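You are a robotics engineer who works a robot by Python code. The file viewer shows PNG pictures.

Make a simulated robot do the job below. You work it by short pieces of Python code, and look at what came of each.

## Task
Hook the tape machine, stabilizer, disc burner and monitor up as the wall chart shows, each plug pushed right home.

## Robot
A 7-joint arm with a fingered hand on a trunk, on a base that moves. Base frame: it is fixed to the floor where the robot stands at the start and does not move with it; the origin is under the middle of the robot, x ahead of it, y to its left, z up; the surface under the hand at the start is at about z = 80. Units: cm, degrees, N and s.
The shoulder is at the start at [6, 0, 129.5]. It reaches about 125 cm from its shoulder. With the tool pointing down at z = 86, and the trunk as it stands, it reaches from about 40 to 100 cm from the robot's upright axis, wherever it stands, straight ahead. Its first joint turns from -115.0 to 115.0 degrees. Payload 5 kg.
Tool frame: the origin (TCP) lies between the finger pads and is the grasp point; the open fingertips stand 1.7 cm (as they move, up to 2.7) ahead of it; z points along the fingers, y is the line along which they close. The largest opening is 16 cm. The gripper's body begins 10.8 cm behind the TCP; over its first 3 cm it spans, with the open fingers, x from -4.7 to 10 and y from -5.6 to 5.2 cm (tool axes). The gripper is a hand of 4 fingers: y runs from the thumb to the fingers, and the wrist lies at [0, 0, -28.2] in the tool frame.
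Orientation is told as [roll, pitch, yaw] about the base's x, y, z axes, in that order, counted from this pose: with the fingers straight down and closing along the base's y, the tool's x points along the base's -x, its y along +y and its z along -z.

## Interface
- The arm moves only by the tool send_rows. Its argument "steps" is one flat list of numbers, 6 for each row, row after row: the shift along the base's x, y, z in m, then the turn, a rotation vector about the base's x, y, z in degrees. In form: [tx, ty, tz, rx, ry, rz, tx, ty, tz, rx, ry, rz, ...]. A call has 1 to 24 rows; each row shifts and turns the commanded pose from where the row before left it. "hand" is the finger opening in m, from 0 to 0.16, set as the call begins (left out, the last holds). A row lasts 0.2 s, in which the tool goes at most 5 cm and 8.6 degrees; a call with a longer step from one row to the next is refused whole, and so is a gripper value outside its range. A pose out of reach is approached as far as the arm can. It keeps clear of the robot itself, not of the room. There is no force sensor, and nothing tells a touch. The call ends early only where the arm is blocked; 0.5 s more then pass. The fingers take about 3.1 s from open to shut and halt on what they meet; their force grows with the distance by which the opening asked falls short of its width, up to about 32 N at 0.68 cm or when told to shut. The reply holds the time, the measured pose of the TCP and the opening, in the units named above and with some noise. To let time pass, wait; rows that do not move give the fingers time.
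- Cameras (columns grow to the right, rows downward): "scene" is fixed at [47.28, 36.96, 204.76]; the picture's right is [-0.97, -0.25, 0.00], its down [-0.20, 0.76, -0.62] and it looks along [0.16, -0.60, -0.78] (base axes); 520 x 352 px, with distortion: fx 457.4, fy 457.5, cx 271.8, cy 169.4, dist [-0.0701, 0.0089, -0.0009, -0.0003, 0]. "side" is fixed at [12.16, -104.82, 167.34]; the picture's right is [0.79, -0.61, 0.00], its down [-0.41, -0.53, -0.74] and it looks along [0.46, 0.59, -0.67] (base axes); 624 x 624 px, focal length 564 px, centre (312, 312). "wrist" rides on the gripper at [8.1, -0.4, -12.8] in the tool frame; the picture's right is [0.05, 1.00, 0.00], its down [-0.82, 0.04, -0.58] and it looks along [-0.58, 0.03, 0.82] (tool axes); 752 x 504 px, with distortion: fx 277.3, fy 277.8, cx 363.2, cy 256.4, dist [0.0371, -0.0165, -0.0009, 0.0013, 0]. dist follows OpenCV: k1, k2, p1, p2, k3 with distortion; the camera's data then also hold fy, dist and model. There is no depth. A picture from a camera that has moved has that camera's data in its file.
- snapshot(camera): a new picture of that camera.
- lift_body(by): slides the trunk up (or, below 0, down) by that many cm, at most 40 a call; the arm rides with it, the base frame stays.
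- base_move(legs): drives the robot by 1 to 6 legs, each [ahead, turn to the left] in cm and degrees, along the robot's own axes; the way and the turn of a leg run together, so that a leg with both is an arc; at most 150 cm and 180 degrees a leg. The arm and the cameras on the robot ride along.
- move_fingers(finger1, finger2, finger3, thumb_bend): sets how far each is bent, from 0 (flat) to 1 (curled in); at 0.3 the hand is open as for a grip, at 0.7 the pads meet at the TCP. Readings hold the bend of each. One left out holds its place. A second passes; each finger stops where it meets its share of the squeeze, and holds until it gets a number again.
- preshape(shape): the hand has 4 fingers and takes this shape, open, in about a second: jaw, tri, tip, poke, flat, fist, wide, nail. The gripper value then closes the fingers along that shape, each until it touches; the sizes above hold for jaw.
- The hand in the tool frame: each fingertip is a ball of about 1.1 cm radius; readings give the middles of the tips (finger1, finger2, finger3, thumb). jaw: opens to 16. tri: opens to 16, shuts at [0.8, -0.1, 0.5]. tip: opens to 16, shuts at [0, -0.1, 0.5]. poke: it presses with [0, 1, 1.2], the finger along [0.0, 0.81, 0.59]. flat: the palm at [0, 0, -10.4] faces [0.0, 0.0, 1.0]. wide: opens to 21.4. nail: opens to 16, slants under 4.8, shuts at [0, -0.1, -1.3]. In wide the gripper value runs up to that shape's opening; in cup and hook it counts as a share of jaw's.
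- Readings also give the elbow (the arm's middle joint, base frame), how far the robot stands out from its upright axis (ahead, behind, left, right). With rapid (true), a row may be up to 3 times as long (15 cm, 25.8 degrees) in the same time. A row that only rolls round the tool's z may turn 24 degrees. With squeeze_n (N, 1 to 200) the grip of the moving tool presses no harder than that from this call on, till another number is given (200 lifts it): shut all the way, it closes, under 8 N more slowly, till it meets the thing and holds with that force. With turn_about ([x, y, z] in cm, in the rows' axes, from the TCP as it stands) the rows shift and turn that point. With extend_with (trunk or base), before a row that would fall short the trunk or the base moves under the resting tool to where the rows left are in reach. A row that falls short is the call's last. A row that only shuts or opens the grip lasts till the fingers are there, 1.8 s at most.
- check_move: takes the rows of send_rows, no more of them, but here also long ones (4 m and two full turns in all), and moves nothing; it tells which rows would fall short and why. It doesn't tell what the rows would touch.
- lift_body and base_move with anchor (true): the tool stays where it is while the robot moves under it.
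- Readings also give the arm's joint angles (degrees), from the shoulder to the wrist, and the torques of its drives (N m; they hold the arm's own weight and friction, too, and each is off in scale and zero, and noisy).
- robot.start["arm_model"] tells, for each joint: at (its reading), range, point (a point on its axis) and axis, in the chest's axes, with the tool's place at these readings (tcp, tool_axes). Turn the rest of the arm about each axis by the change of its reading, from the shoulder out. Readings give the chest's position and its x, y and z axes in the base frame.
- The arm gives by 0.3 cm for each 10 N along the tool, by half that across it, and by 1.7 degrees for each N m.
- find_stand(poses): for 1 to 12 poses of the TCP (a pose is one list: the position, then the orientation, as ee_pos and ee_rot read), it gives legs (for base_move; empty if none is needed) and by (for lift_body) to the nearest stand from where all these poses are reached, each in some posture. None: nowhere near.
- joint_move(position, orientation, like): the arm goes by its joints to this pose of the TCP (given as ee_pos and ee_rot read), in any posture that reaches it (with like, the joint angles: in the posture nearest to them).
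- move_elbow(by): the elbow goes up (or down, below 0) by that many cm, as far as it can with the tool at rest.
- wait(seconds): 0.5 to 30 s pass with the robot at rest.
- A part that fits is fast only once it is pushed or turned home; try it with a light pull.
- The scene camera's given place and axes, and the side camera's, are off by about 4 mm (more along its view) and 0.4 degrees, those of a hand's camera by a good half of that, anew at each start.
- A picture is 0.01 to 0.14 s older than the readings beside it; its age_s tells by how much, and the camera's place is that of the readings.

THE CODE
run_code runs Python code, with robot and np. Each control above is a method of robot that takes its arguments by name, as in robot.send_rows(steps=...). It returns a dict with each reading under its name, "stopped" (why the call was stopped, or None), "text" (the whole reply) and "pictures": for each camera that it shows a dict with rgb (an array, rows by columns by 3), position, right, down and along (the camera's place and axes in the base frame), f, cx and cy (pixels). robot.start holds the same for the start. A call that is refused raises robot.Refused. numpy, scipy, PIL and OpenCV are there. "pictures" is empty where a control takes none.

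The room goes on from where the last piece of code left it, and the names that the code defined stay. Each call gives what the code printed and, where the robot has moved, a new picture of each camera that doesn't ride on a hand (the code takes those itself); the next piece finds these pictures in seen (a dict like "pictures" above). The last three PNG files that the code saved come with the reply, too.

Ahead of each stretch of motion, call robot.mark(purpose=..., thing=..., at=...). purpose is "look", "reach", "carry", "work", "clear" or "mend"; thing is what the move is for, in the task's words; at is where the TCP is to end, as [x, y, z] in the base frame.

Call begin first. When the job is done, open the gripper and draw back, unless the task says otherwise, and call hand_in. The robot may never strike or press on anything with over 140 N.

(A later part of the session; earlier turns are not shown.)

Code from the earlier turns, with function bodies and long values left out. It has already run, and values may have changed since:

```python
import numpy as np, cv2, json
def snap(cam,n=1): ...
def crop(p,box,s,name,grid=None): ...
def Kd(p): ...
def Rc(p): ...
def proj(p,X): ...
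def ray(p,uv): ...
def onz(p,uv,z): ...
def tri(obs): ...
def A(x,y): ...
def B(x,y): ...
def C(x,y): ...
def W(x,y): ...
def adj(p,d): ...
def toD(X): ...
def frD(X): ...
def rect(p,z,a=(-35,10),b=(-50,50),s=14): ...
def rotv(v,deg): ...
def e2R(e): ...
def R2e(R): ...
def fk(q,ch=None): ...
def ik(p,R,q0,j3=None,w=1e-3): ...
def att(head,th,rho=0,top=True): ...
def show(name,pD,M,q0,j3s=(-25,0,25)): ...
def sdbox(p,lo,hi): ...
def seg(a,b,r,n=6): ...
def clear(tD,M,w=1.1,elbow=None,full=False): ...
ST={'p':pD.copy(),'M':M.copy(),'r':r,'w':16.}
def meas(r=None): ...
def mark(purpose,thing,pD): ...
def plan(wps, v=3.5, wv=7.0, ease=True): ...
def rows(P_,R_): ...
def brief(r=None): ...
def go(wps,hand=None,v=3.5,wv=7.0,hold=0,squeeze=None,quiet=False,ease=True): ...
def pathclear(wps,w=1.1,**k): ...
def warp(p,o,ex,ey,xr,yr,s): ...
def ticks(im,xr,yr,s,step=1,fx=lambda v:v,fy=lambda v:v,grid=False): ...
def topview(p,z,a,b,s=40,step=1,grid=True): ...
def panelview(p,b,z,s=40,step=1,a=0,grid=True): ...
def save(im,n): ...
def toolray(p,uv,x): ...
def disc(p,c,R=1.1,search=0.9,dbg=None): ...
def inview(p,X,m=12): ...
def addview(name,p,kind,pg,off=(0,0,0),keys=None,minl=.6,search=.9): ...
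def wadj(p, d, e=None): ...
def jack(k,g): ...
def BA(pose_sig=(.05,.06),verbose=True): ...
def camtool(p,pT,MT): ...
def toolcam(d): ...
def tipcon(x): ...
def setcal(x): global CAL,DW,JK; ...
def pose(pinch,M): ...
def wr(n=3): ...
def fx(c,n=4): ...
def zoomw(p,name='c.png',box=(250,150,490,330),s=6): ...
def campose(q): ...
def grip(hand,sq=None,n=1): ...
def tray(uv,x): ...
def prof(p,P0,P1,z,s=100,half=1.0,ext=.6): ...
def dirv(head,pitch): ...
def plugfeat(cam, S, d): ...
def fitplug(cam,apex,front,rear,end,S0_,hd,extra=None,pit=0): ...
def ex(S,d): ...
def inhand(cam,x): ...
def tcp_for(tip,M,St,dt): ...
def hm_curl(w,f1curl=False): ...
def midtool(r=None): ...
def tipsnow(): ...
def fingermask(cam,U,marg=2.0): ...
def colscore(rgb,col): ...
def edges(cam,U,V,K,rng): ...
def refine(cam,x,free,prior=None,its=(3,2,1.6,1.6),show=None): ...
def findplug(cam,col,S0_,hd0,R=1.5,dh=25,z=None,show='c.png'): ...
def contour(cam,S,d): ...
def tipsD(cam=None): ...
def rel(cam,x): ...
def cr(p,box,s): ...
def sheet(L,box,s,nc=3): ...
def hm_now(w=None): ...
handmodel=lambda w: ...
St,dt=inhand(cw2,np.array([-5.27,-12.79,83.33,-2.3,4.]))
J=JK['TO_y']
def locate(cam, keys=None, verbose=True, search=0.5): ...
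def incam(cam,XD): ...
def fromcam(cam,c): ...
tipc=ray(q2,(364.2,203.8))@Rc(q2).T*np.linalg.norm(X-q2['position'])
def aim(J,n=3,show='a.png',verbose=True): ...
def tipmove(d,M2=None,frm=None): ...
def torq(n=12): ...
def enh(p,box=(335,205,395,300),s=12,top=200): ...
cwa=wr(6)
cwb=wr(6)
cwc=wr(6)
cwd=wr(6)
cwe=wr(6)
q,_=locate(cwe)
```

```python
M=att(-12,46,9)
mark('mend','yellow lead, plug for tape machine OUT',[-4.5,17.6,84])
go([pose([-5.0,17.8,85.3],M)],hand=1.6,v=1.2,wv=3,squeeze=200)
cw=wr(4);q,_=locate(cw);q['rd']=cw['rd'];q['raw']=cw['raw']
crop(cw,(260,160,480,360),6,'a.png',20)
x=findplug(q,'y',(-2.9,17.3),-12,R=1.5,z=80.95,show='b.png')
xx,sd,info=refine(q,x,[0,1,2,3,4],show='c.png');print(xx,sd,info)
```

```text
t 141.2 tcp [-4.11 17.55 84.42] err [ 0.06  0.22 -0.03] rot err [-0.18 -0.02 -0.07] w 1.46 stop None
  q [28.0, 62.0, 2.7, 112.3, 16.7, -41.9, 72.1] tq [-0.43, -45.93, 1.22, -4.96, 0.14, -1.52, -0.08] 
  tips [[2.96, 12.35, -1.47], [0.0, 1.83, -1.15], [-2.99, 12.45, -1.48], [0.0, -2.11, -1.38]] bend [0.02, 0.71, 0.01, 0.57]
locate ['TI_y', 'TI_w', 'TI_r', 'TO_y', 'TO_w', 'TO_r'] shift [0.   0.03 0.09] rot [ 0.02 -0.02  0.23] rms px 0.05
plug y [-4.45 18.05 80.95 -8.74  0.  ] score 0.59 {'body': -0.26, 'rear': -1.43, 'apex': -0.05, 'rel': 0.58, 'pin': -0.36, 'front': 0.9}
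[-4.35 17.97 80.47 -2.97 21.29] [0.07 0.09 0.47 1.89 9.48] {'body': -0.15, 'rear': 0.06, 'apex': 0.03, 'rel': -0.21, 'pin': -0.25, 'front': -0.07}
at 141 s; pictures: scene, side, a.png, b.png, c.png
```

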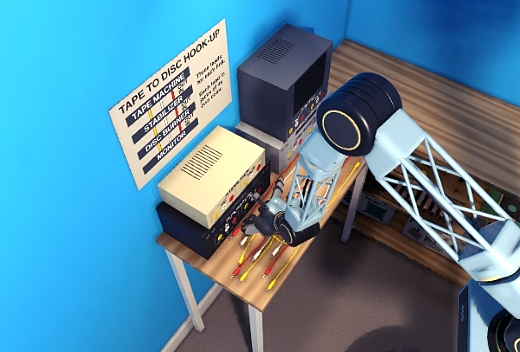

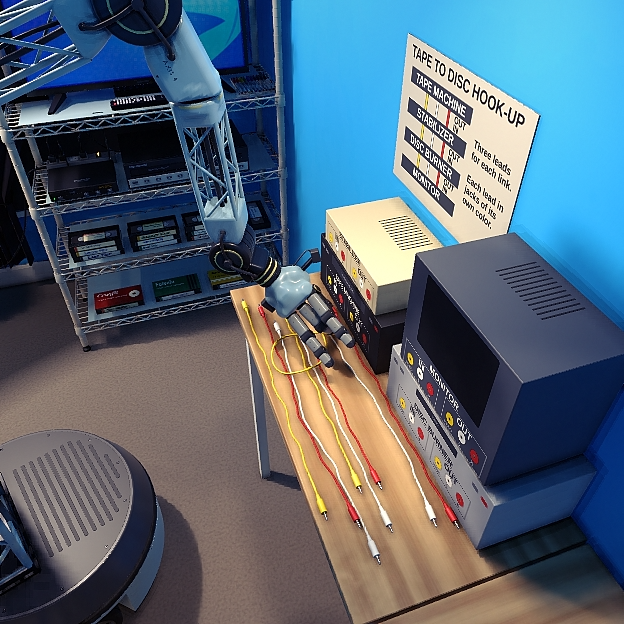

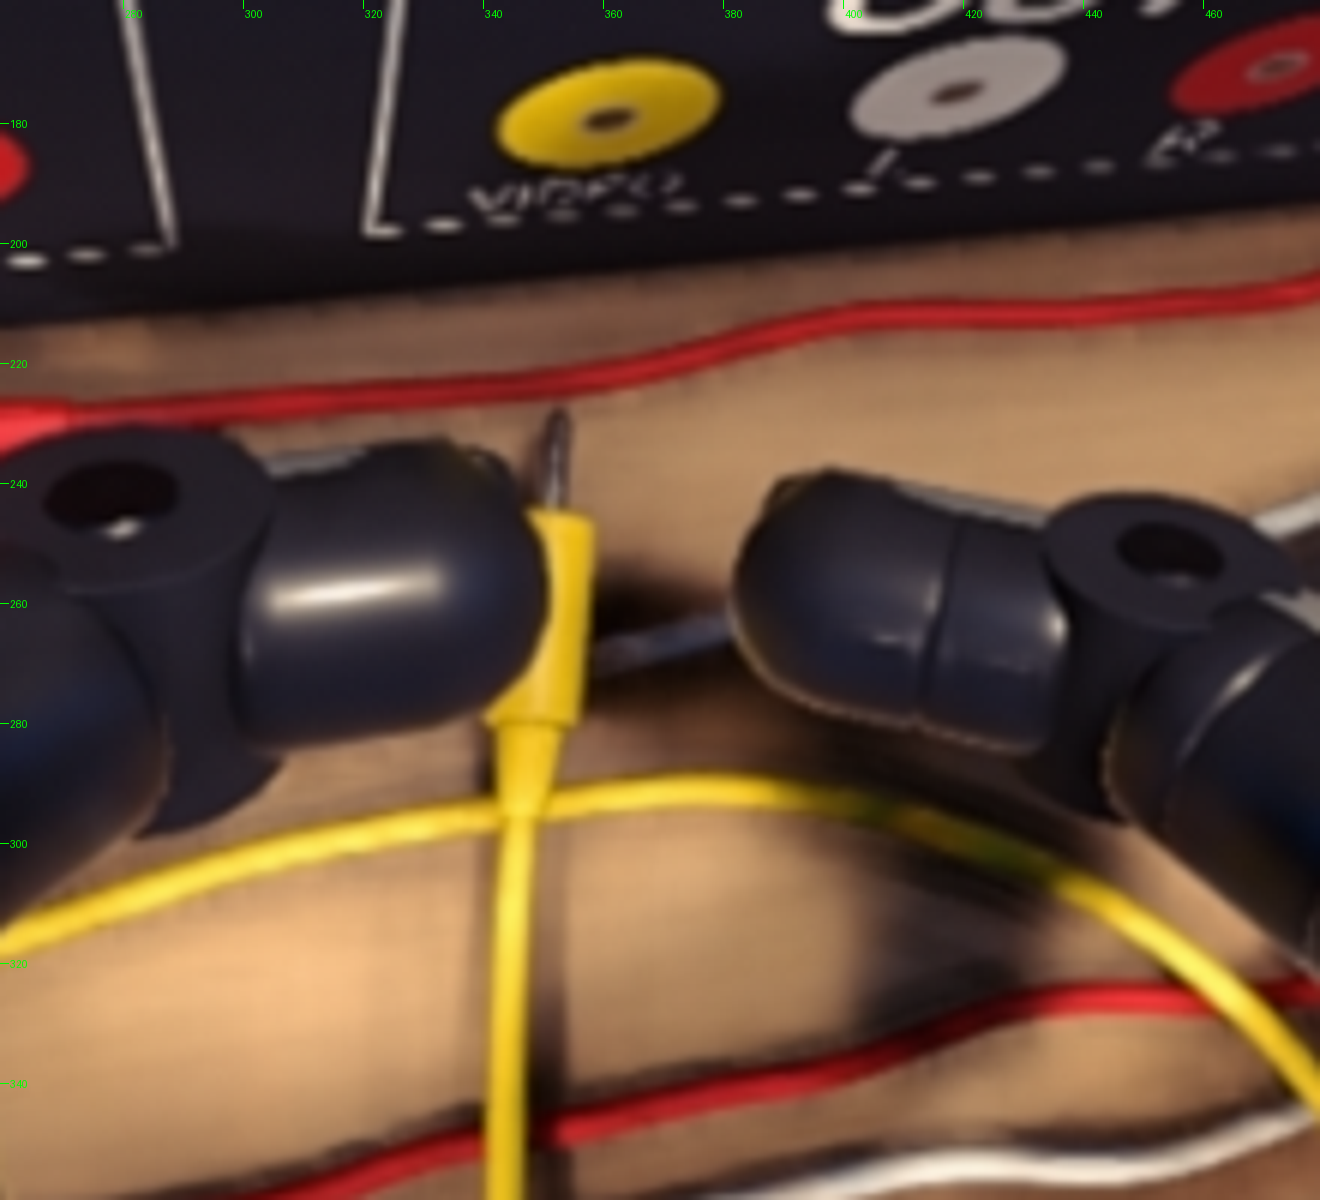

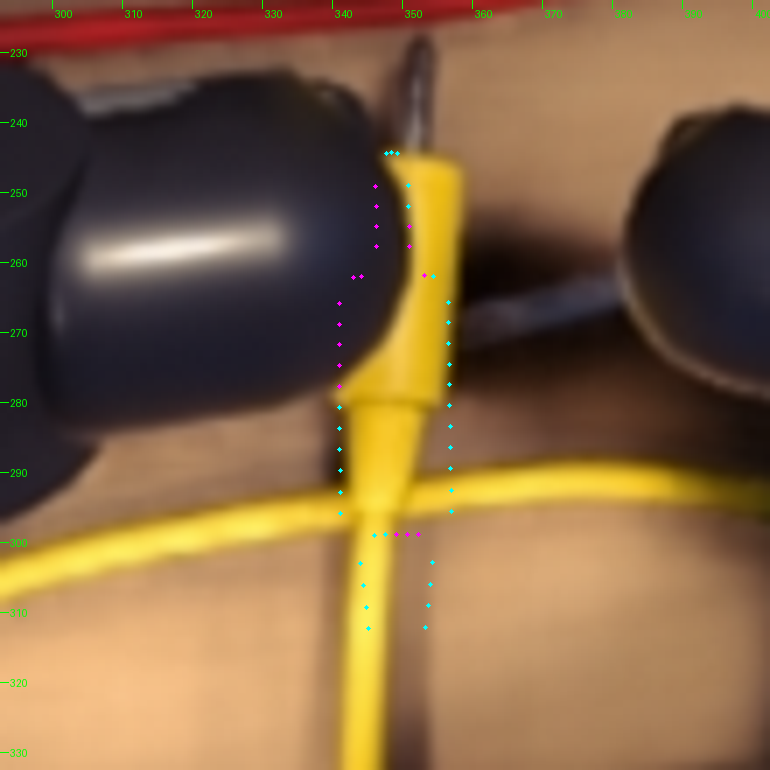

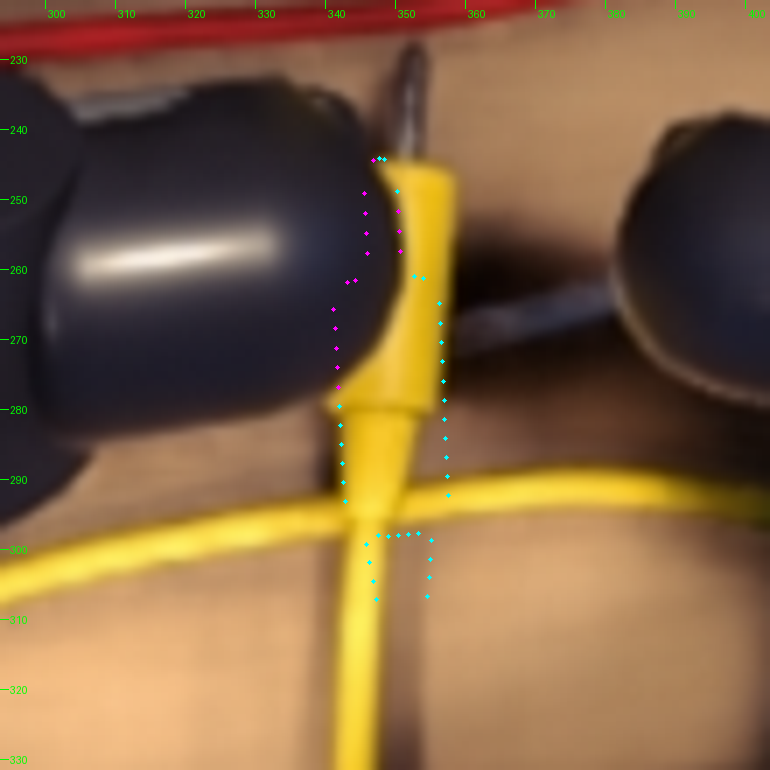

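```python
def loc(cw,**k):
    q,_=locate(cw,**k);q=dict(q);q.pop('sm',None);return q
qe=loc(cwe);qa=loc(cw)
for n,u1,u2 in (('front',(341.8,287.8),(351.2,244.8)),('rear',(336.8,323.6),(348.2,280.)),('end',(334.3,339.3),(346,295.8))):
    X,res=tri([(qe,u1),(qa,u2)]);print(n,toD(X),res)
for z in (80.6,80.8,81.0):
    xx,sd,info=refine(qe,[-3.15,17.8,z,-14,0],[0,1,3],show='c.png');print(xx,info)
    xx,sd,info=refine(qa,xx,[0,1,3],show='b.png');print('   ',xx,info)
save(np.hstack([topview(qe,80.3,(-10,0),(12,23),60,1),topview(qa,80.3,(-10,0),(12,23),60,1)]),'a.png')
```

```text
locate ['TI_y', 'TI_w', 'TI_r', 'TO_y', 'TO_w', 'TO_r'] shift [-0.1   0.07  0.  ] rot [-0.03  0.04  0.02] rms px 0.10
locate ['TI_y', 'TI_w', 'TI_r', 'TO_y', 'TO_w', 'TO_r'] shift [0.   0.03 0.09] rot [ 0.02 -0.02  0.23] rms px 0.05
front [-3.27 17.72 81.09] [array([ 0.5, -0. ]), array([-0.5,  0. ])]
rear [-5.59 18.27 80.99] [array([ 0., -0.]), array([-0.,  0.])]
end [-6.6  18.53 80.79] [array([-0.5,  0. ]), array([ 0.5, -0.1])]
[ -3.29  17.64  80.6  -14.41   0.  ] {'body': -0.07, 'rear': -0.05, 'rel': 0.12, 'pin': -0.92, 'front': 0.0}
    [ -3.26  17.59  80.6  -15.45   0.  ] {'body': 0.01, 'rear': 0.21, 'apex': 0.36, 'rel': -0.02, 'pin': -0.27, 'front': -0.34}
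[ -3.3   17.66  80.8  -14.84   0.  ] {'body': -0.1, 'rear': -0.25, 'rel': 0.04, 'pin': -1.04, 'front': -0.12}
    [ -3.29  17.63  80.8  -15.35   0.  ] {'body': -0.01, 'rear': 0.0, 'apex': 0.13, 'rel': -0.09, 'pin': -0.2, 'front': -0.44}
[ -3.3   17.69  81.   -14.87   0.  ] {'body': -0.15, 'rear': -0.47, 'rel': -0.04, 'pin': -1.03, 'front': -0.24}
    [ -3.33  17.68  81.   -15.35   0.  ] {'body': -0.04, 'rear': -0.32, 'apex': -0.02, 'rel': -0.15, 'pin': -0.17, 'front': -0.47}
at 141 s; pictures: c.png, b.png, a.png
```

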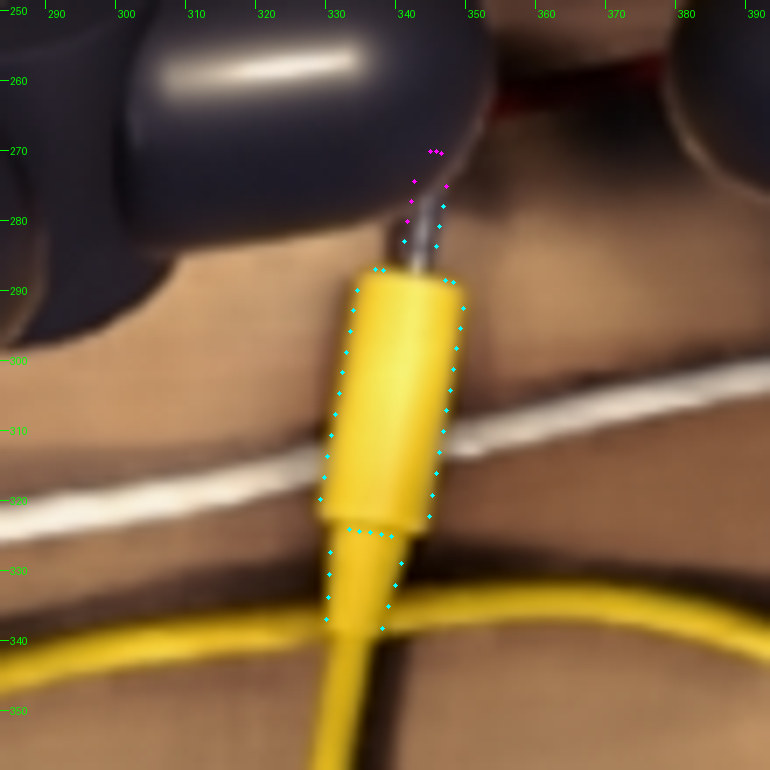

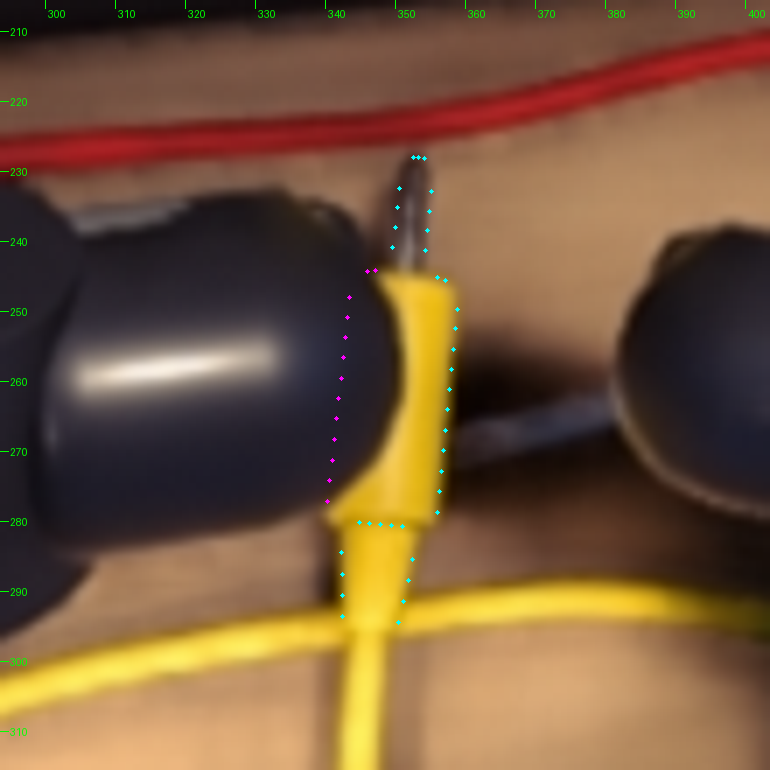

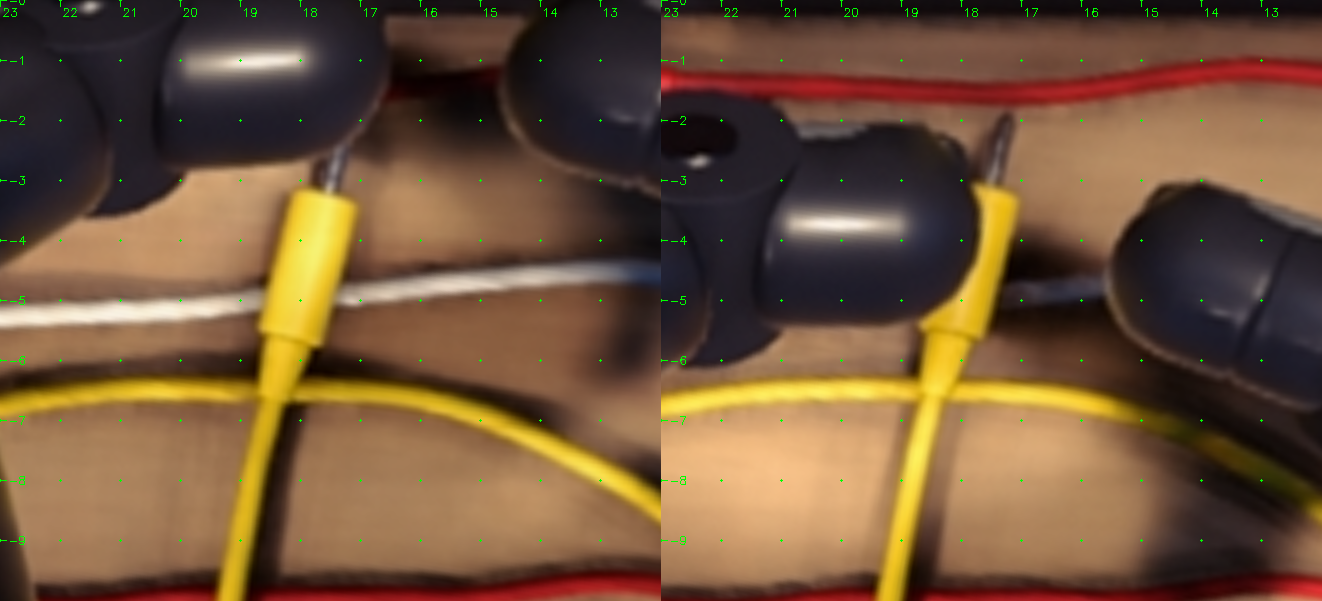

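```python
M=att(-3,40,6.8);g=np.array([-5.72,18.1,81.3])
print(clear(*pose(g,M),w=1.5,full=True))
go([pose(g+[0,0,1.7],M),pose(g,M)],v=1.0,wv=4)
cw=wr(4);qa=loc(cw);zoomw(cw,'a.png',(290,190,450,320),8)
for z in (80.6,80.85):
    xx,sd,info=refine(qa,[-3.28,17.62,z,-15,-8],[0,1,3],show='c.png');print(xx,info);rel(cw,xx)
```

```text
[('thumb/table', -0.2), ('f3/table', -0.1), ('f2/table', 0.1), ('f1/tape', 2.8), ('f1/table', 3.6), ('thumb/tape', 4.1), ('f2/tape', 4.2), ('cam/stab', 4.6)]
t 143.1 tcp [-4.64 18.02 80.62] err [0.28 0.23 0.27] rot err [ 0.5  -0.12 -0.25] w 1.54 stop None
  q [33.8, 64.5, 5.6, 109.6, 4.4, -34.7, 71.8] tq [0.65, -38.47, 2.32, -0.53, 0.13, 0.74, -0.29] 
  tips [[2.96, 12.35, -1.47], [0.0, 1.83, -1.15], [-2.99, 12.45, -1.48], [-0.03, -2.04, -1.57]] bend [0.02, 0.71, 0.01, 0.57]
locate ['TI_y', 'TI_w', 'TI_r', 'TO_y', 'TO_w', 'TO_r'] shift [0.01 0.05 0.05] rot [ 0.02 -0.01  0.07] rms px 0.04
[ -3.4   17.67  80.6  -16.37  -8.  ] {'body': 0.12, 'rear': 0.11, 'apex': -0.69, 'rel': -0.2, 'pin': -0.32, 'front': 0.83}
   thumb behind shoulder 2.90  left 1.75  above 0.87
   finger behind shoulder 1.73  left -1.96  above 0.99
[ -3.4   17.7   80.85 -16.26  -8.  ] {'body': -0.02, 'rear': 0.42, 'apex': 0.65, 'rel': -0.29, 'pin': -0.25, 'front': 0.06}
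   thumb behind shoulder 2.89  left 1.73  above 0.62
   finger behind shoulder 1.73  left -1.99  above 0.74
at 143 s; pictures: scene, side, a.png, c.png
```

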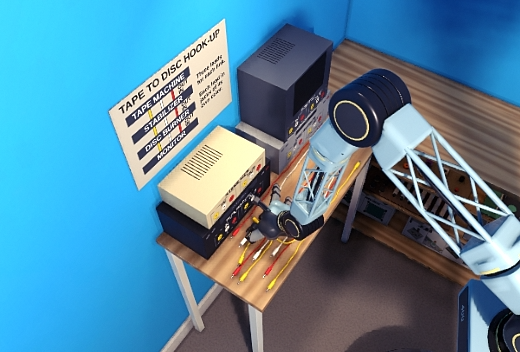

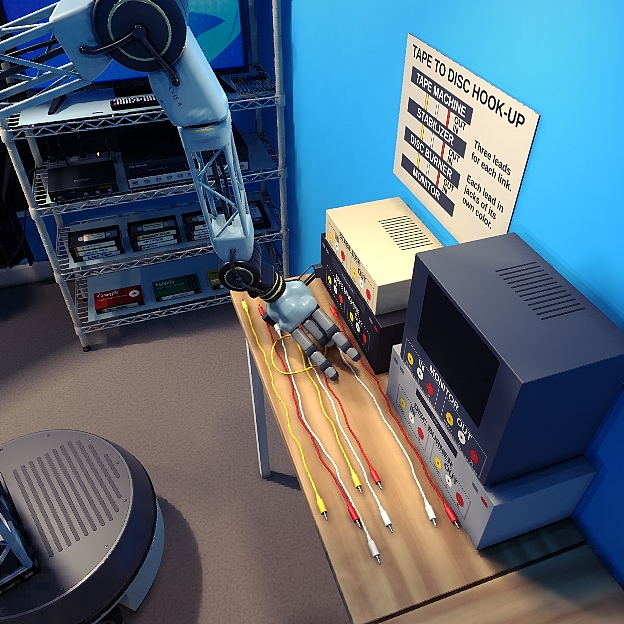

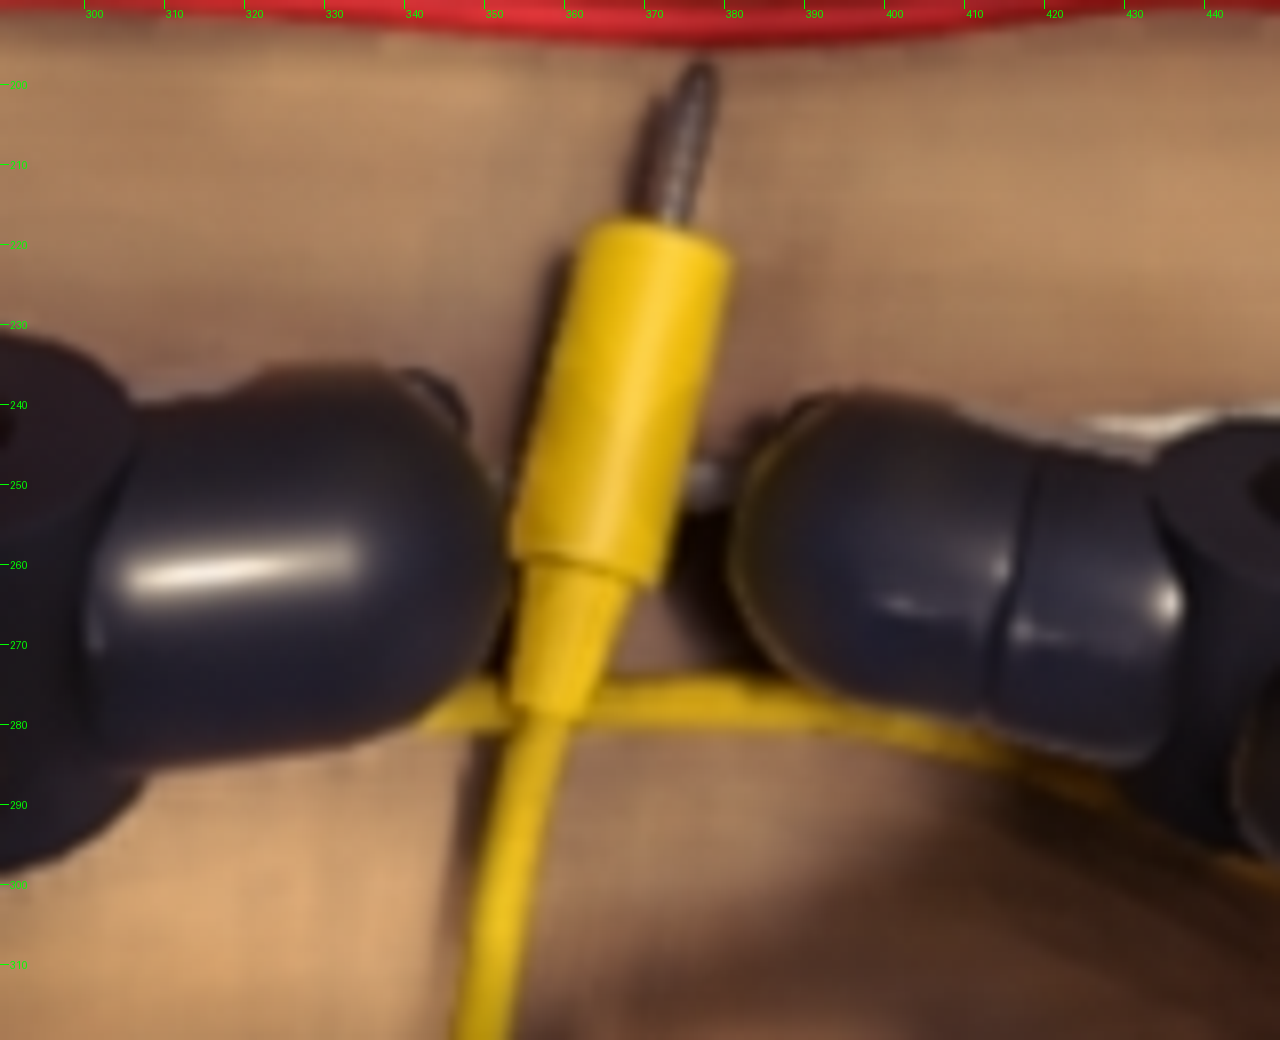

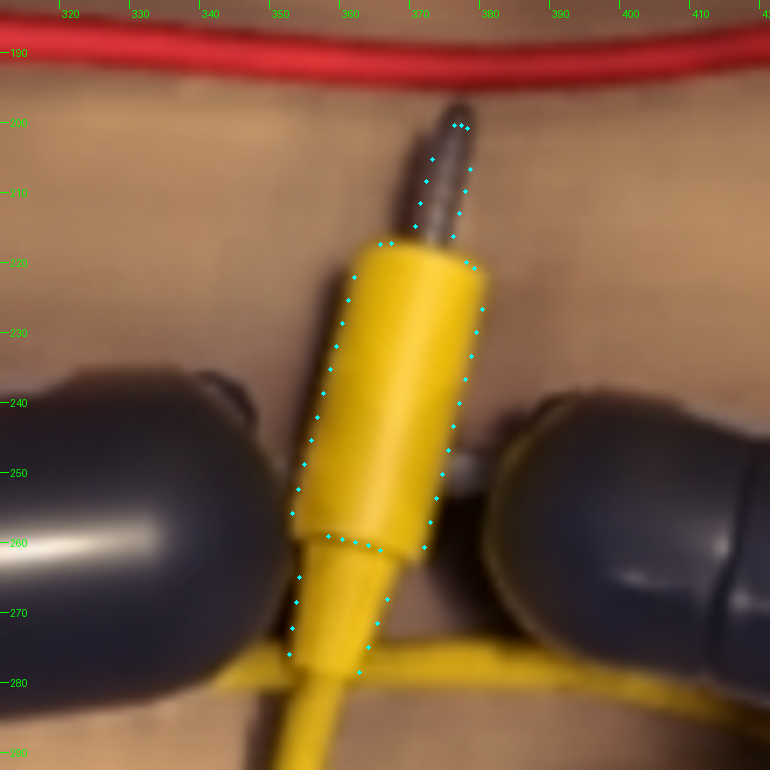

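```python
go([(ST['p']+[.2,0.05,.13],ST['M'])],quiet=True)
grip(0.03,10)
cw1=wr(4)
go([(ST['p']+[-.1,0,1.0],ST['M']),(ST['p']+[-.3,-.2,2.5],ST['M'])],v=0.8)
cw2=wr(4)
save(sheet([('shut',cw1),('lift',cw2)],(305,180,435,300),6,2),'a.png')
```

```text
t 145.0 tcp [-4.68 18.03 80.67] err [0.04 0.19 0.19] rot err [-0.04 -0.04 -0.1 ] w 0.51 stop None
  q [33.3, 64.3, 5.2, 109.5, 5.0, -34.3, 71.4] tq [-0.35, -42.46, 3.22, -3.49, 0.08, -0.67, 0.1] 
  tips [[2.96, 11.39, -0.69], [-0.01, 1.08, -1.25], [-3.09, 11.86, -0.96], [-0.03, -1.65, -1.54]] bend [0.11, 0.74, 0.06, 0.87]
t 146.6 tcp [-4.88 17.66 82.84] err [ 0.14  0.01 -0.14] rot err [ 0.12 -0.13 -0.17] w 0.26 stop None
  q [34.0, 61.7, 5.5, 111.4, 4.8, -33.6, 71.4] tq [-0.38, -46.01, 3.13, -5.35, 0.06, -1.38, -0.15] 
  tips [[3.01, 9.47, 0.51], [-0.02, 1.05, -1.0], [-3.08, 9.91, 0.34], [0.05, -1.54, -1.39]] bend [0.27, 0.74, 0.23, 0.86]
at 147 s; pictures: scene, side, a.png
```

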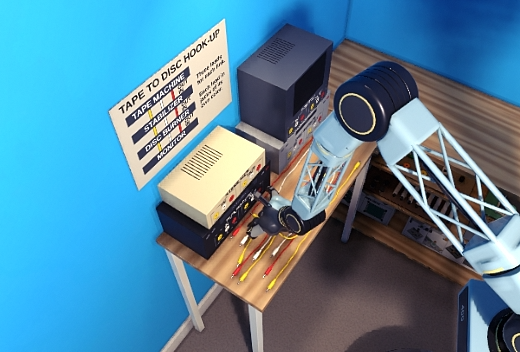

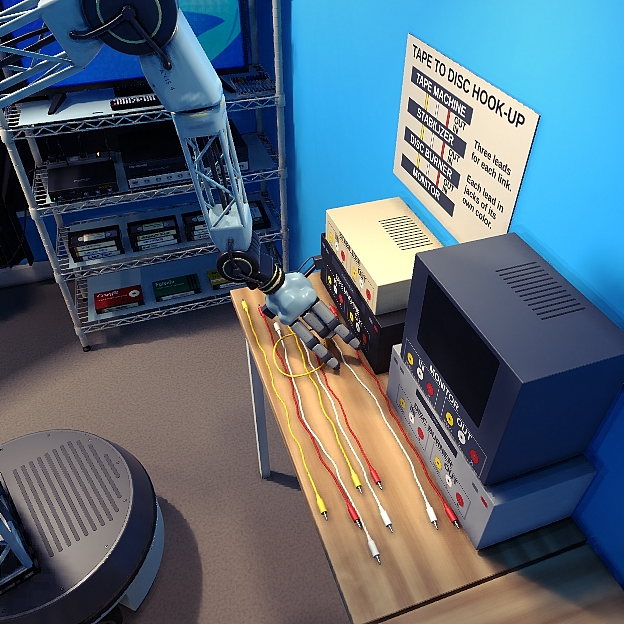

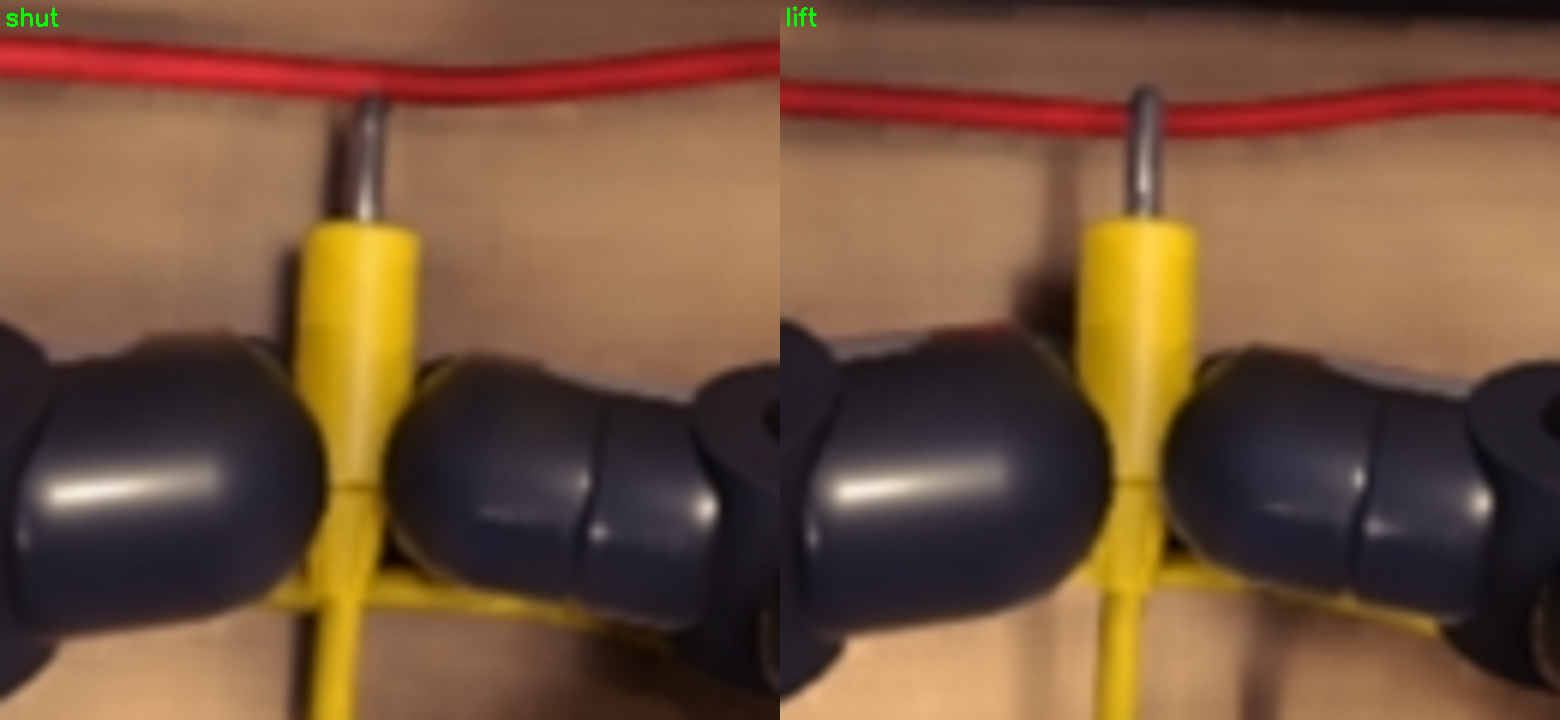

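```python
grip(0.03,18,n=4)
cw3=wr(4)
save(sheet([('10',cw2),('18',cw3)],(305,180,435,300),6,2),'a.png')
```

```text
t 147.7 tcp [-4.86 17.66 82.82] err [ 0.15  0.02 -0.16] rot err [ 0.12 -0.13 -0.17] w 0.17 stop None
  q [34.0, 61.7, 5.5, 111.4, 4.8, -33.6, 71.4] tq [-0.77, -46.72, 2.86, -5.75, 0.01, -1.4, -0.2] 
  tips [[3.01, 9.47, 0.51], [-0.02, 1.05, -1.0], [-3.01, 9.53, 0.49], [-0.03, -1.52, -1.31]] bend [0.27, 0.74, 0.27, 0.86]
at 148 s; pictures: scene, side, a.png
```

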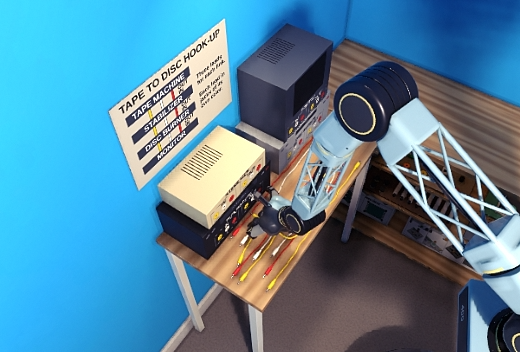

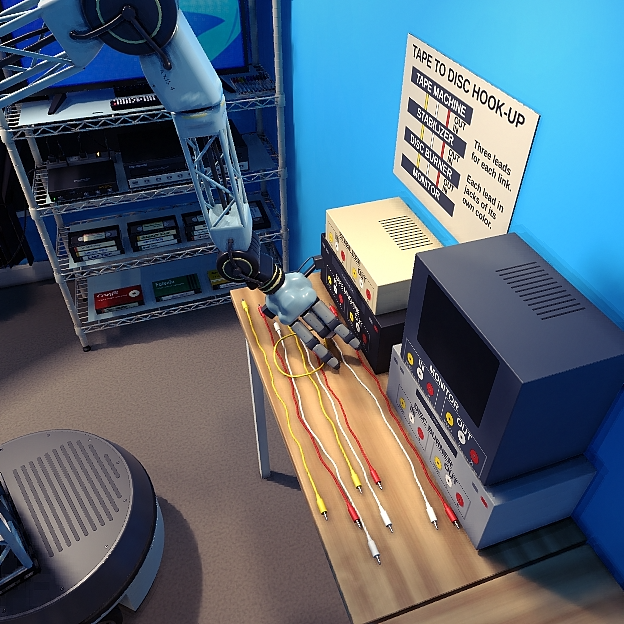

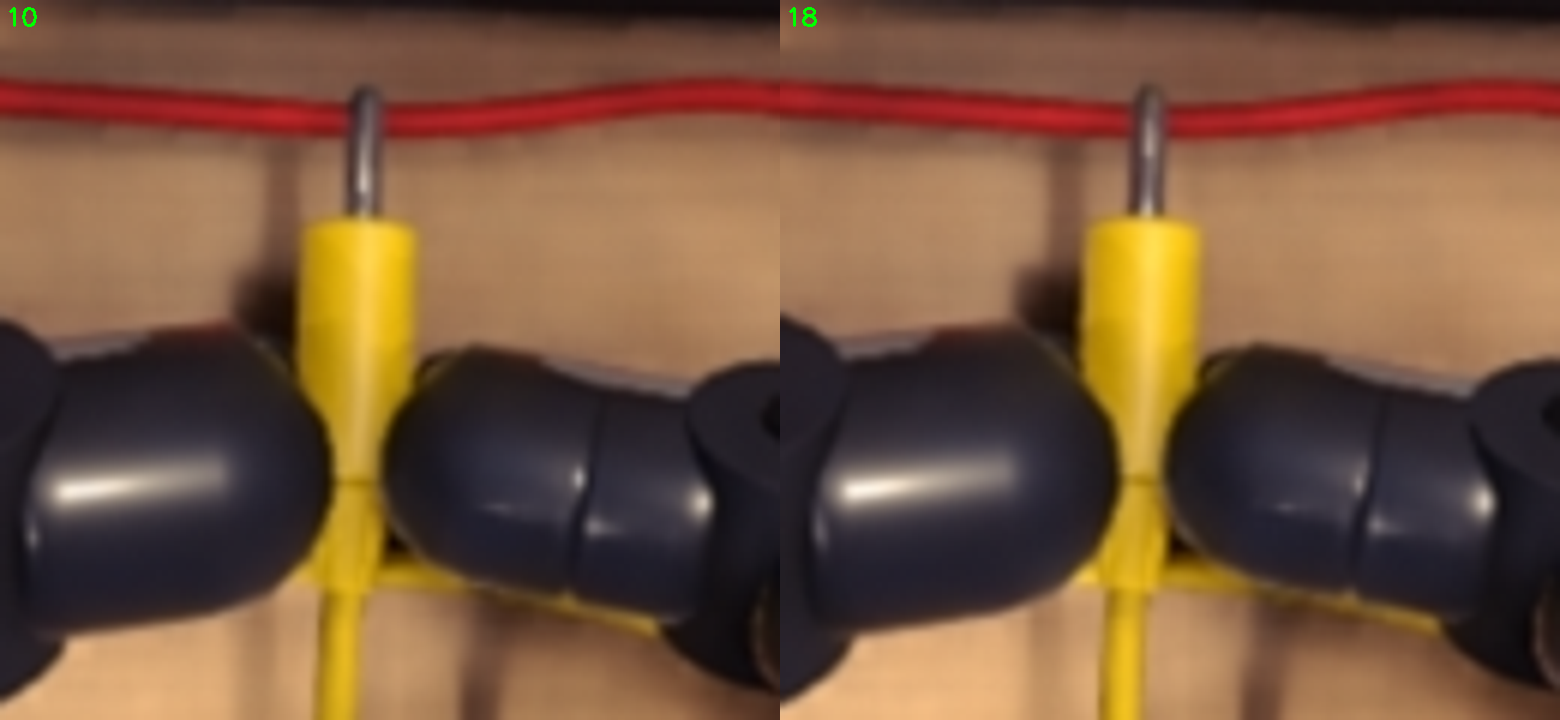

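```python
LP=1.4
ST['r']=robot.move_fingers(finger1=0.0,finger3=0.0);brief()
cw4=wr(4);q4=loc(cw4)
pT,MT=campose(cw4);S=pT+MT@np.array([1.1,-.15,1.1])
x4,sd,info=refine(q4,[*S,-6,0],[0,1,2,3,4],show='c.png');print(x4,sd,info,inhand(cw4,x4));rel(cw4,x4)
cd=fx('side',6);u=proj(cd,frD(x4[:3]))[0].astype(int);crop(cd,(u[0]-15,u[1]-20,u[0]+25,u[1]+20),20,'b.png',5)
print(proj(cd,frD(np.array([x4[:3],x4[:3]+dirv(x4[3],x4[4])*LP]))))
```

```text
t 148.7 tcp [-4.86 17.66 82.81] err [ 0.15  0.02 -0.17] rot err [ 0.12 -0.13 -0.17] w 12.36 stop None
  q [33.9, 61.7, 5.5, 111.4, 4.8, -33.6, 71.4] tq [-0.08, -46.54, 2.95, -4.88, -0.03, -1.32, -0.22] 
  tips [[3.08, 11.99, -1.02], [-0.02, 1.05, -1.0], [-3.06, 11.9, -0.96], [-0.03, -1.52, -1.31]] bend [0.06, 0.74, 0.07, 0.86]
locate ['TI_y', 'TI_w', 'TI_r', 'TO_y', 'TO_w', 'TO_r'] shift [-0.   -0.05  0.01] rot [ 0.02 -0.    0.1 ] rms px 0.04
[-3.38 17.82 82.99 -3.49 -0.08] [0.04 0.03 0.16 0.4  1.45] {'body': -0.05, 'apex': -0.02, 'rel': 0.14, 'pin': -0.08, 'front': 0.02} (array([ 1.29, -0.1 ,  0.9 ]), array([0.76, 0.  , 0.65]))
   thumb behind shoulder 2.44  left 1.50  above 0.67
   finger behind shoulder 2.22  left -1.08  above 0.74
[[336.52 323.14]
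 [342.59 321.97]]
at 149 s; pictures: scene, side, c.png, b.png
```

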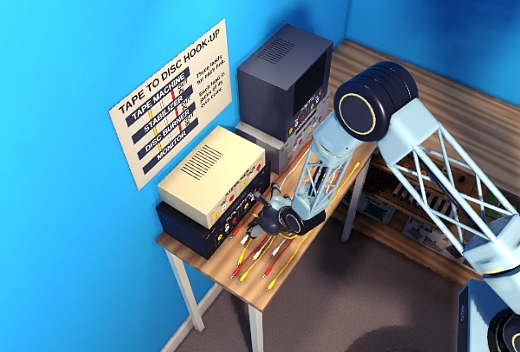

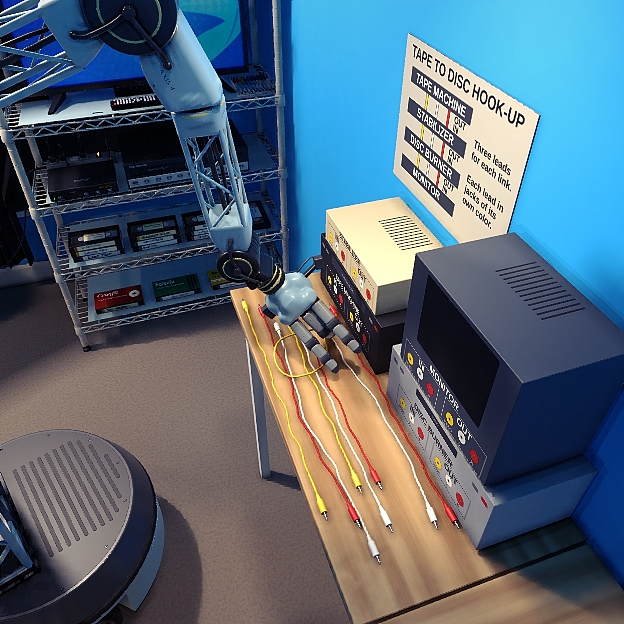

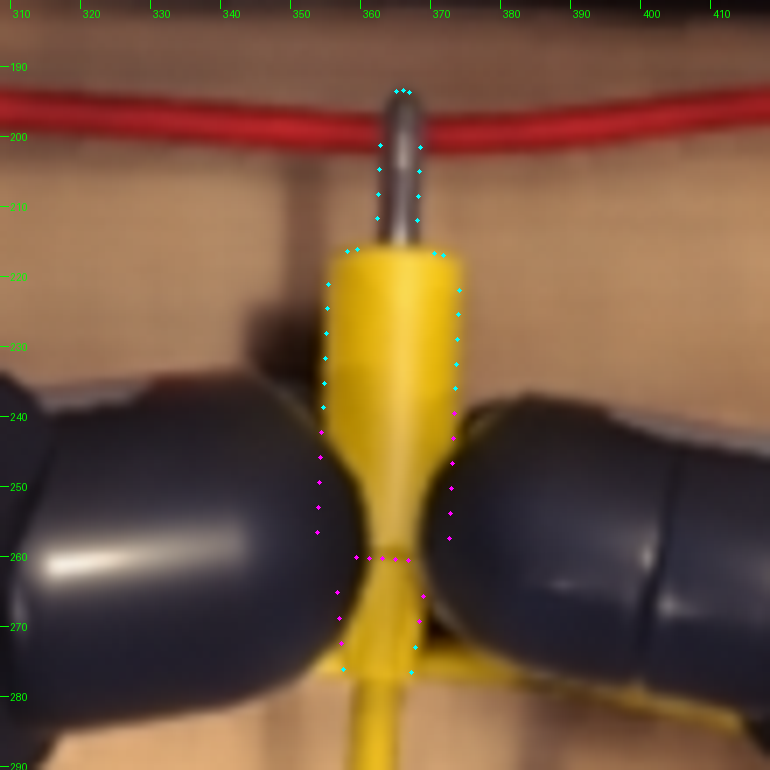

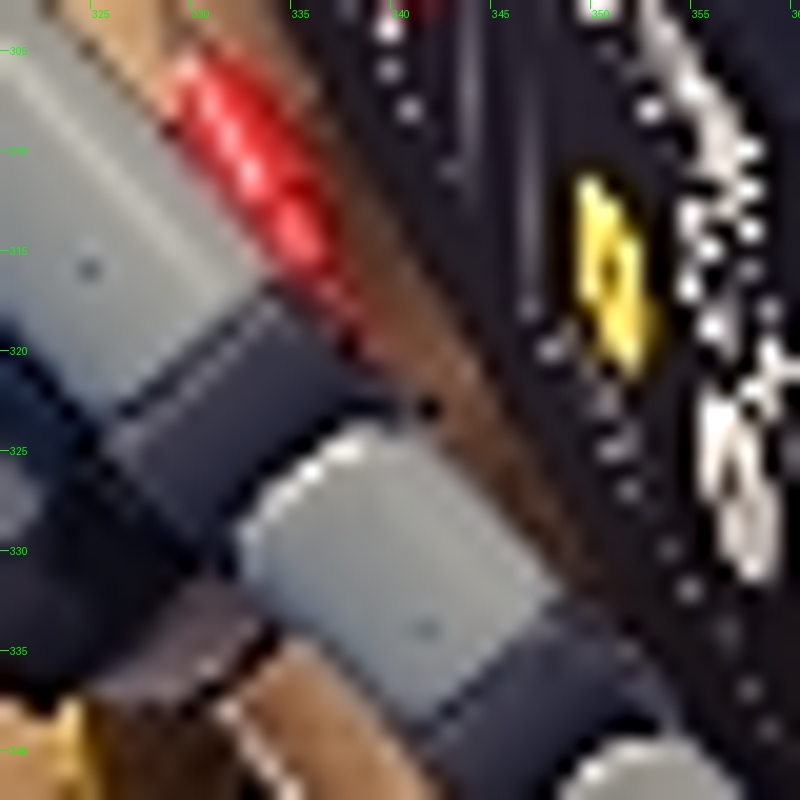

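```python
tipD=x4[:3]+dirv(x4[3],x4[4])*LP
tipc=incam(q4,tipD);tipc*=1+.1/np.linalg.norm(tipc);print(tipc,np.linalg.norm(tipc))
tipD=fromcam(q4,tipc)
tipt=(tipD-ST['p'])@ST['M'];print(tipt)   # in the commanded tool frame: takes in the arm's offset
M=att(-2.5,41,12)
mark('carry','yellow lead to tape machine OUT',J-M@tipt)
go([(J+[-1.1,0,0]-M@tipt,M),(J+[-.45,0,0]-M@tipt,M)],v=.6,wv=2)
q,tip=aim(J,4)
```

```text
[ 0.16 -3.57 15.83] 16.232087708762048
[ 2.31 -0.24  2.01]
t 150.5 tcp [-3.65 17.13 84.51] err [ 0.14  0.06 -0.22] rot err [ 0.11 -0.07 -0.25] w 12.57 stop None
  q [29.3, 60.4, 1.7, 111.1, 9.6, -34.2, 67.9] tq [-1.17, -47.01, 0.98, -5.83, 0.08, -1.48, -0.12] 
  tips [[3.01, 12.25, -1.32], [-0.02, 1.05, -1.0], [-3.03, 12.27, -1.23], [-0.03, -1.52, -1.31]] bend [0.04, 0.74, 0.04, 0.86]
locate ['TI_y', 'TI_w', 'TI_r', 'TO_y', 'TO_w', 'TO_r'] shift [-0.09  0.19 -0.02] rot [0.   0.03 0.14] rms px 0.04
tip [-0.78 17.19 84.62] to hole [ 0.52 -0.02  0.05]
at 151 s; pictures: scene, side, a.png
```

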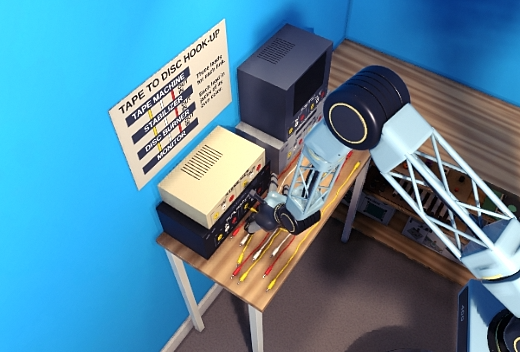

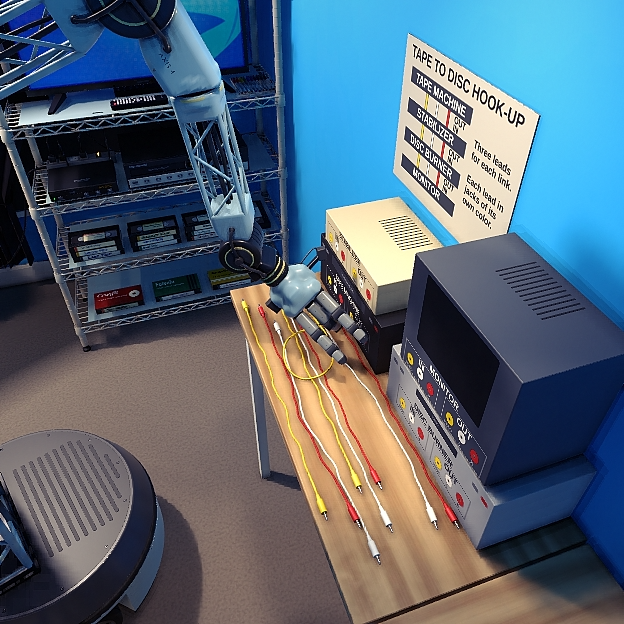

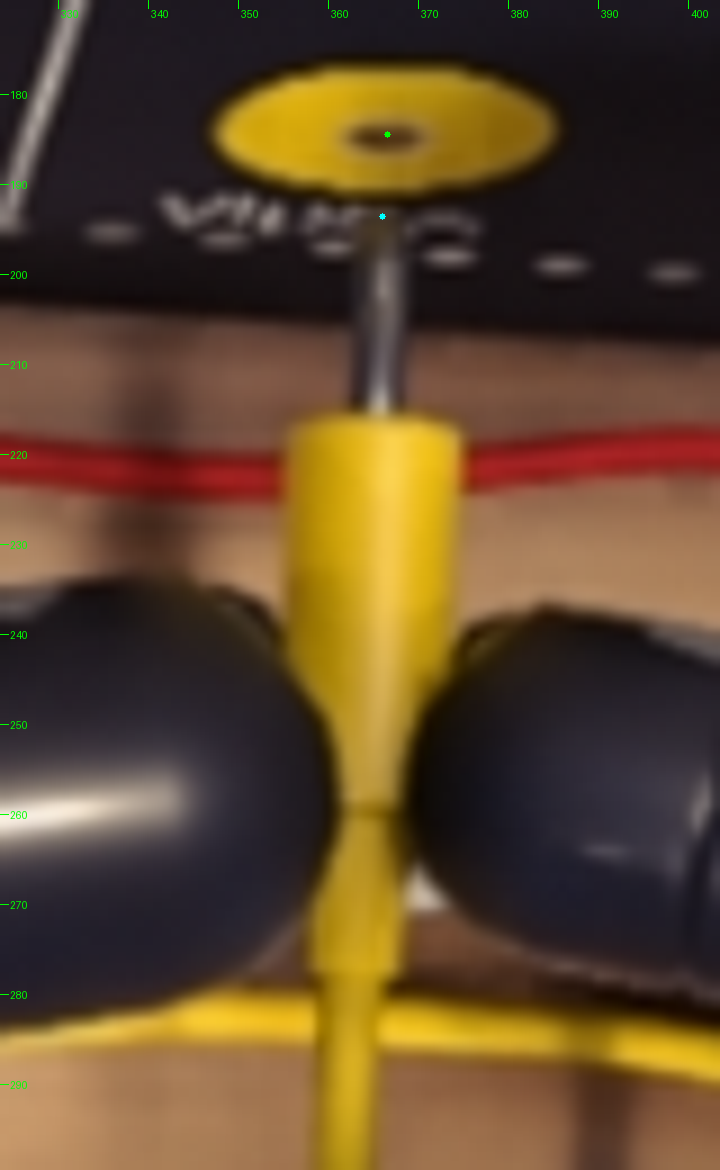

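```python
mark('work','push the yellow plug into tape machine OUT',ST['p']+[1.9,0,0])
go([tipmove([.3,-.02,.05]),tipmove([1.15,-.02,.05])],v=.2,wv=1,ease=False)
q,tip=aim(J,4)
```

```text
t 152.1 tcp [-2.72 17.17 84.67] err [-0.09  0.12 -0.11] rot err [ 0.1   0.03 -0.35] w 12.57 stop None
  q [29.0, 60.6, 1.6, 109.6, 10.1, -32.9, 67.7] tq [-1.71, -48.4, 2.19, -8.62, -0.06, -1.93, -0.13] 
  tips [[3.01, 12.25, -1.32], [-0.02, 1.05, -1.0], [-3.03, 12.27, -1.23], [-0.03, -1.52, -1.31]] bend [0.04, 0.74, 0.04, 0.86]
locate ['TI_y', 'TI_w', 'TI_r', 'TO_y', 'TO_w', 'TO_r'] shift [-0.09  0.02 -0.02] rot [0.   0.04 0.13] rms px 0.08
tip [ 0.24 17.2  84.74] to hole [-0.5  -0.03 -0.07]
at 152 s; pictures: scene, side, a.png
```

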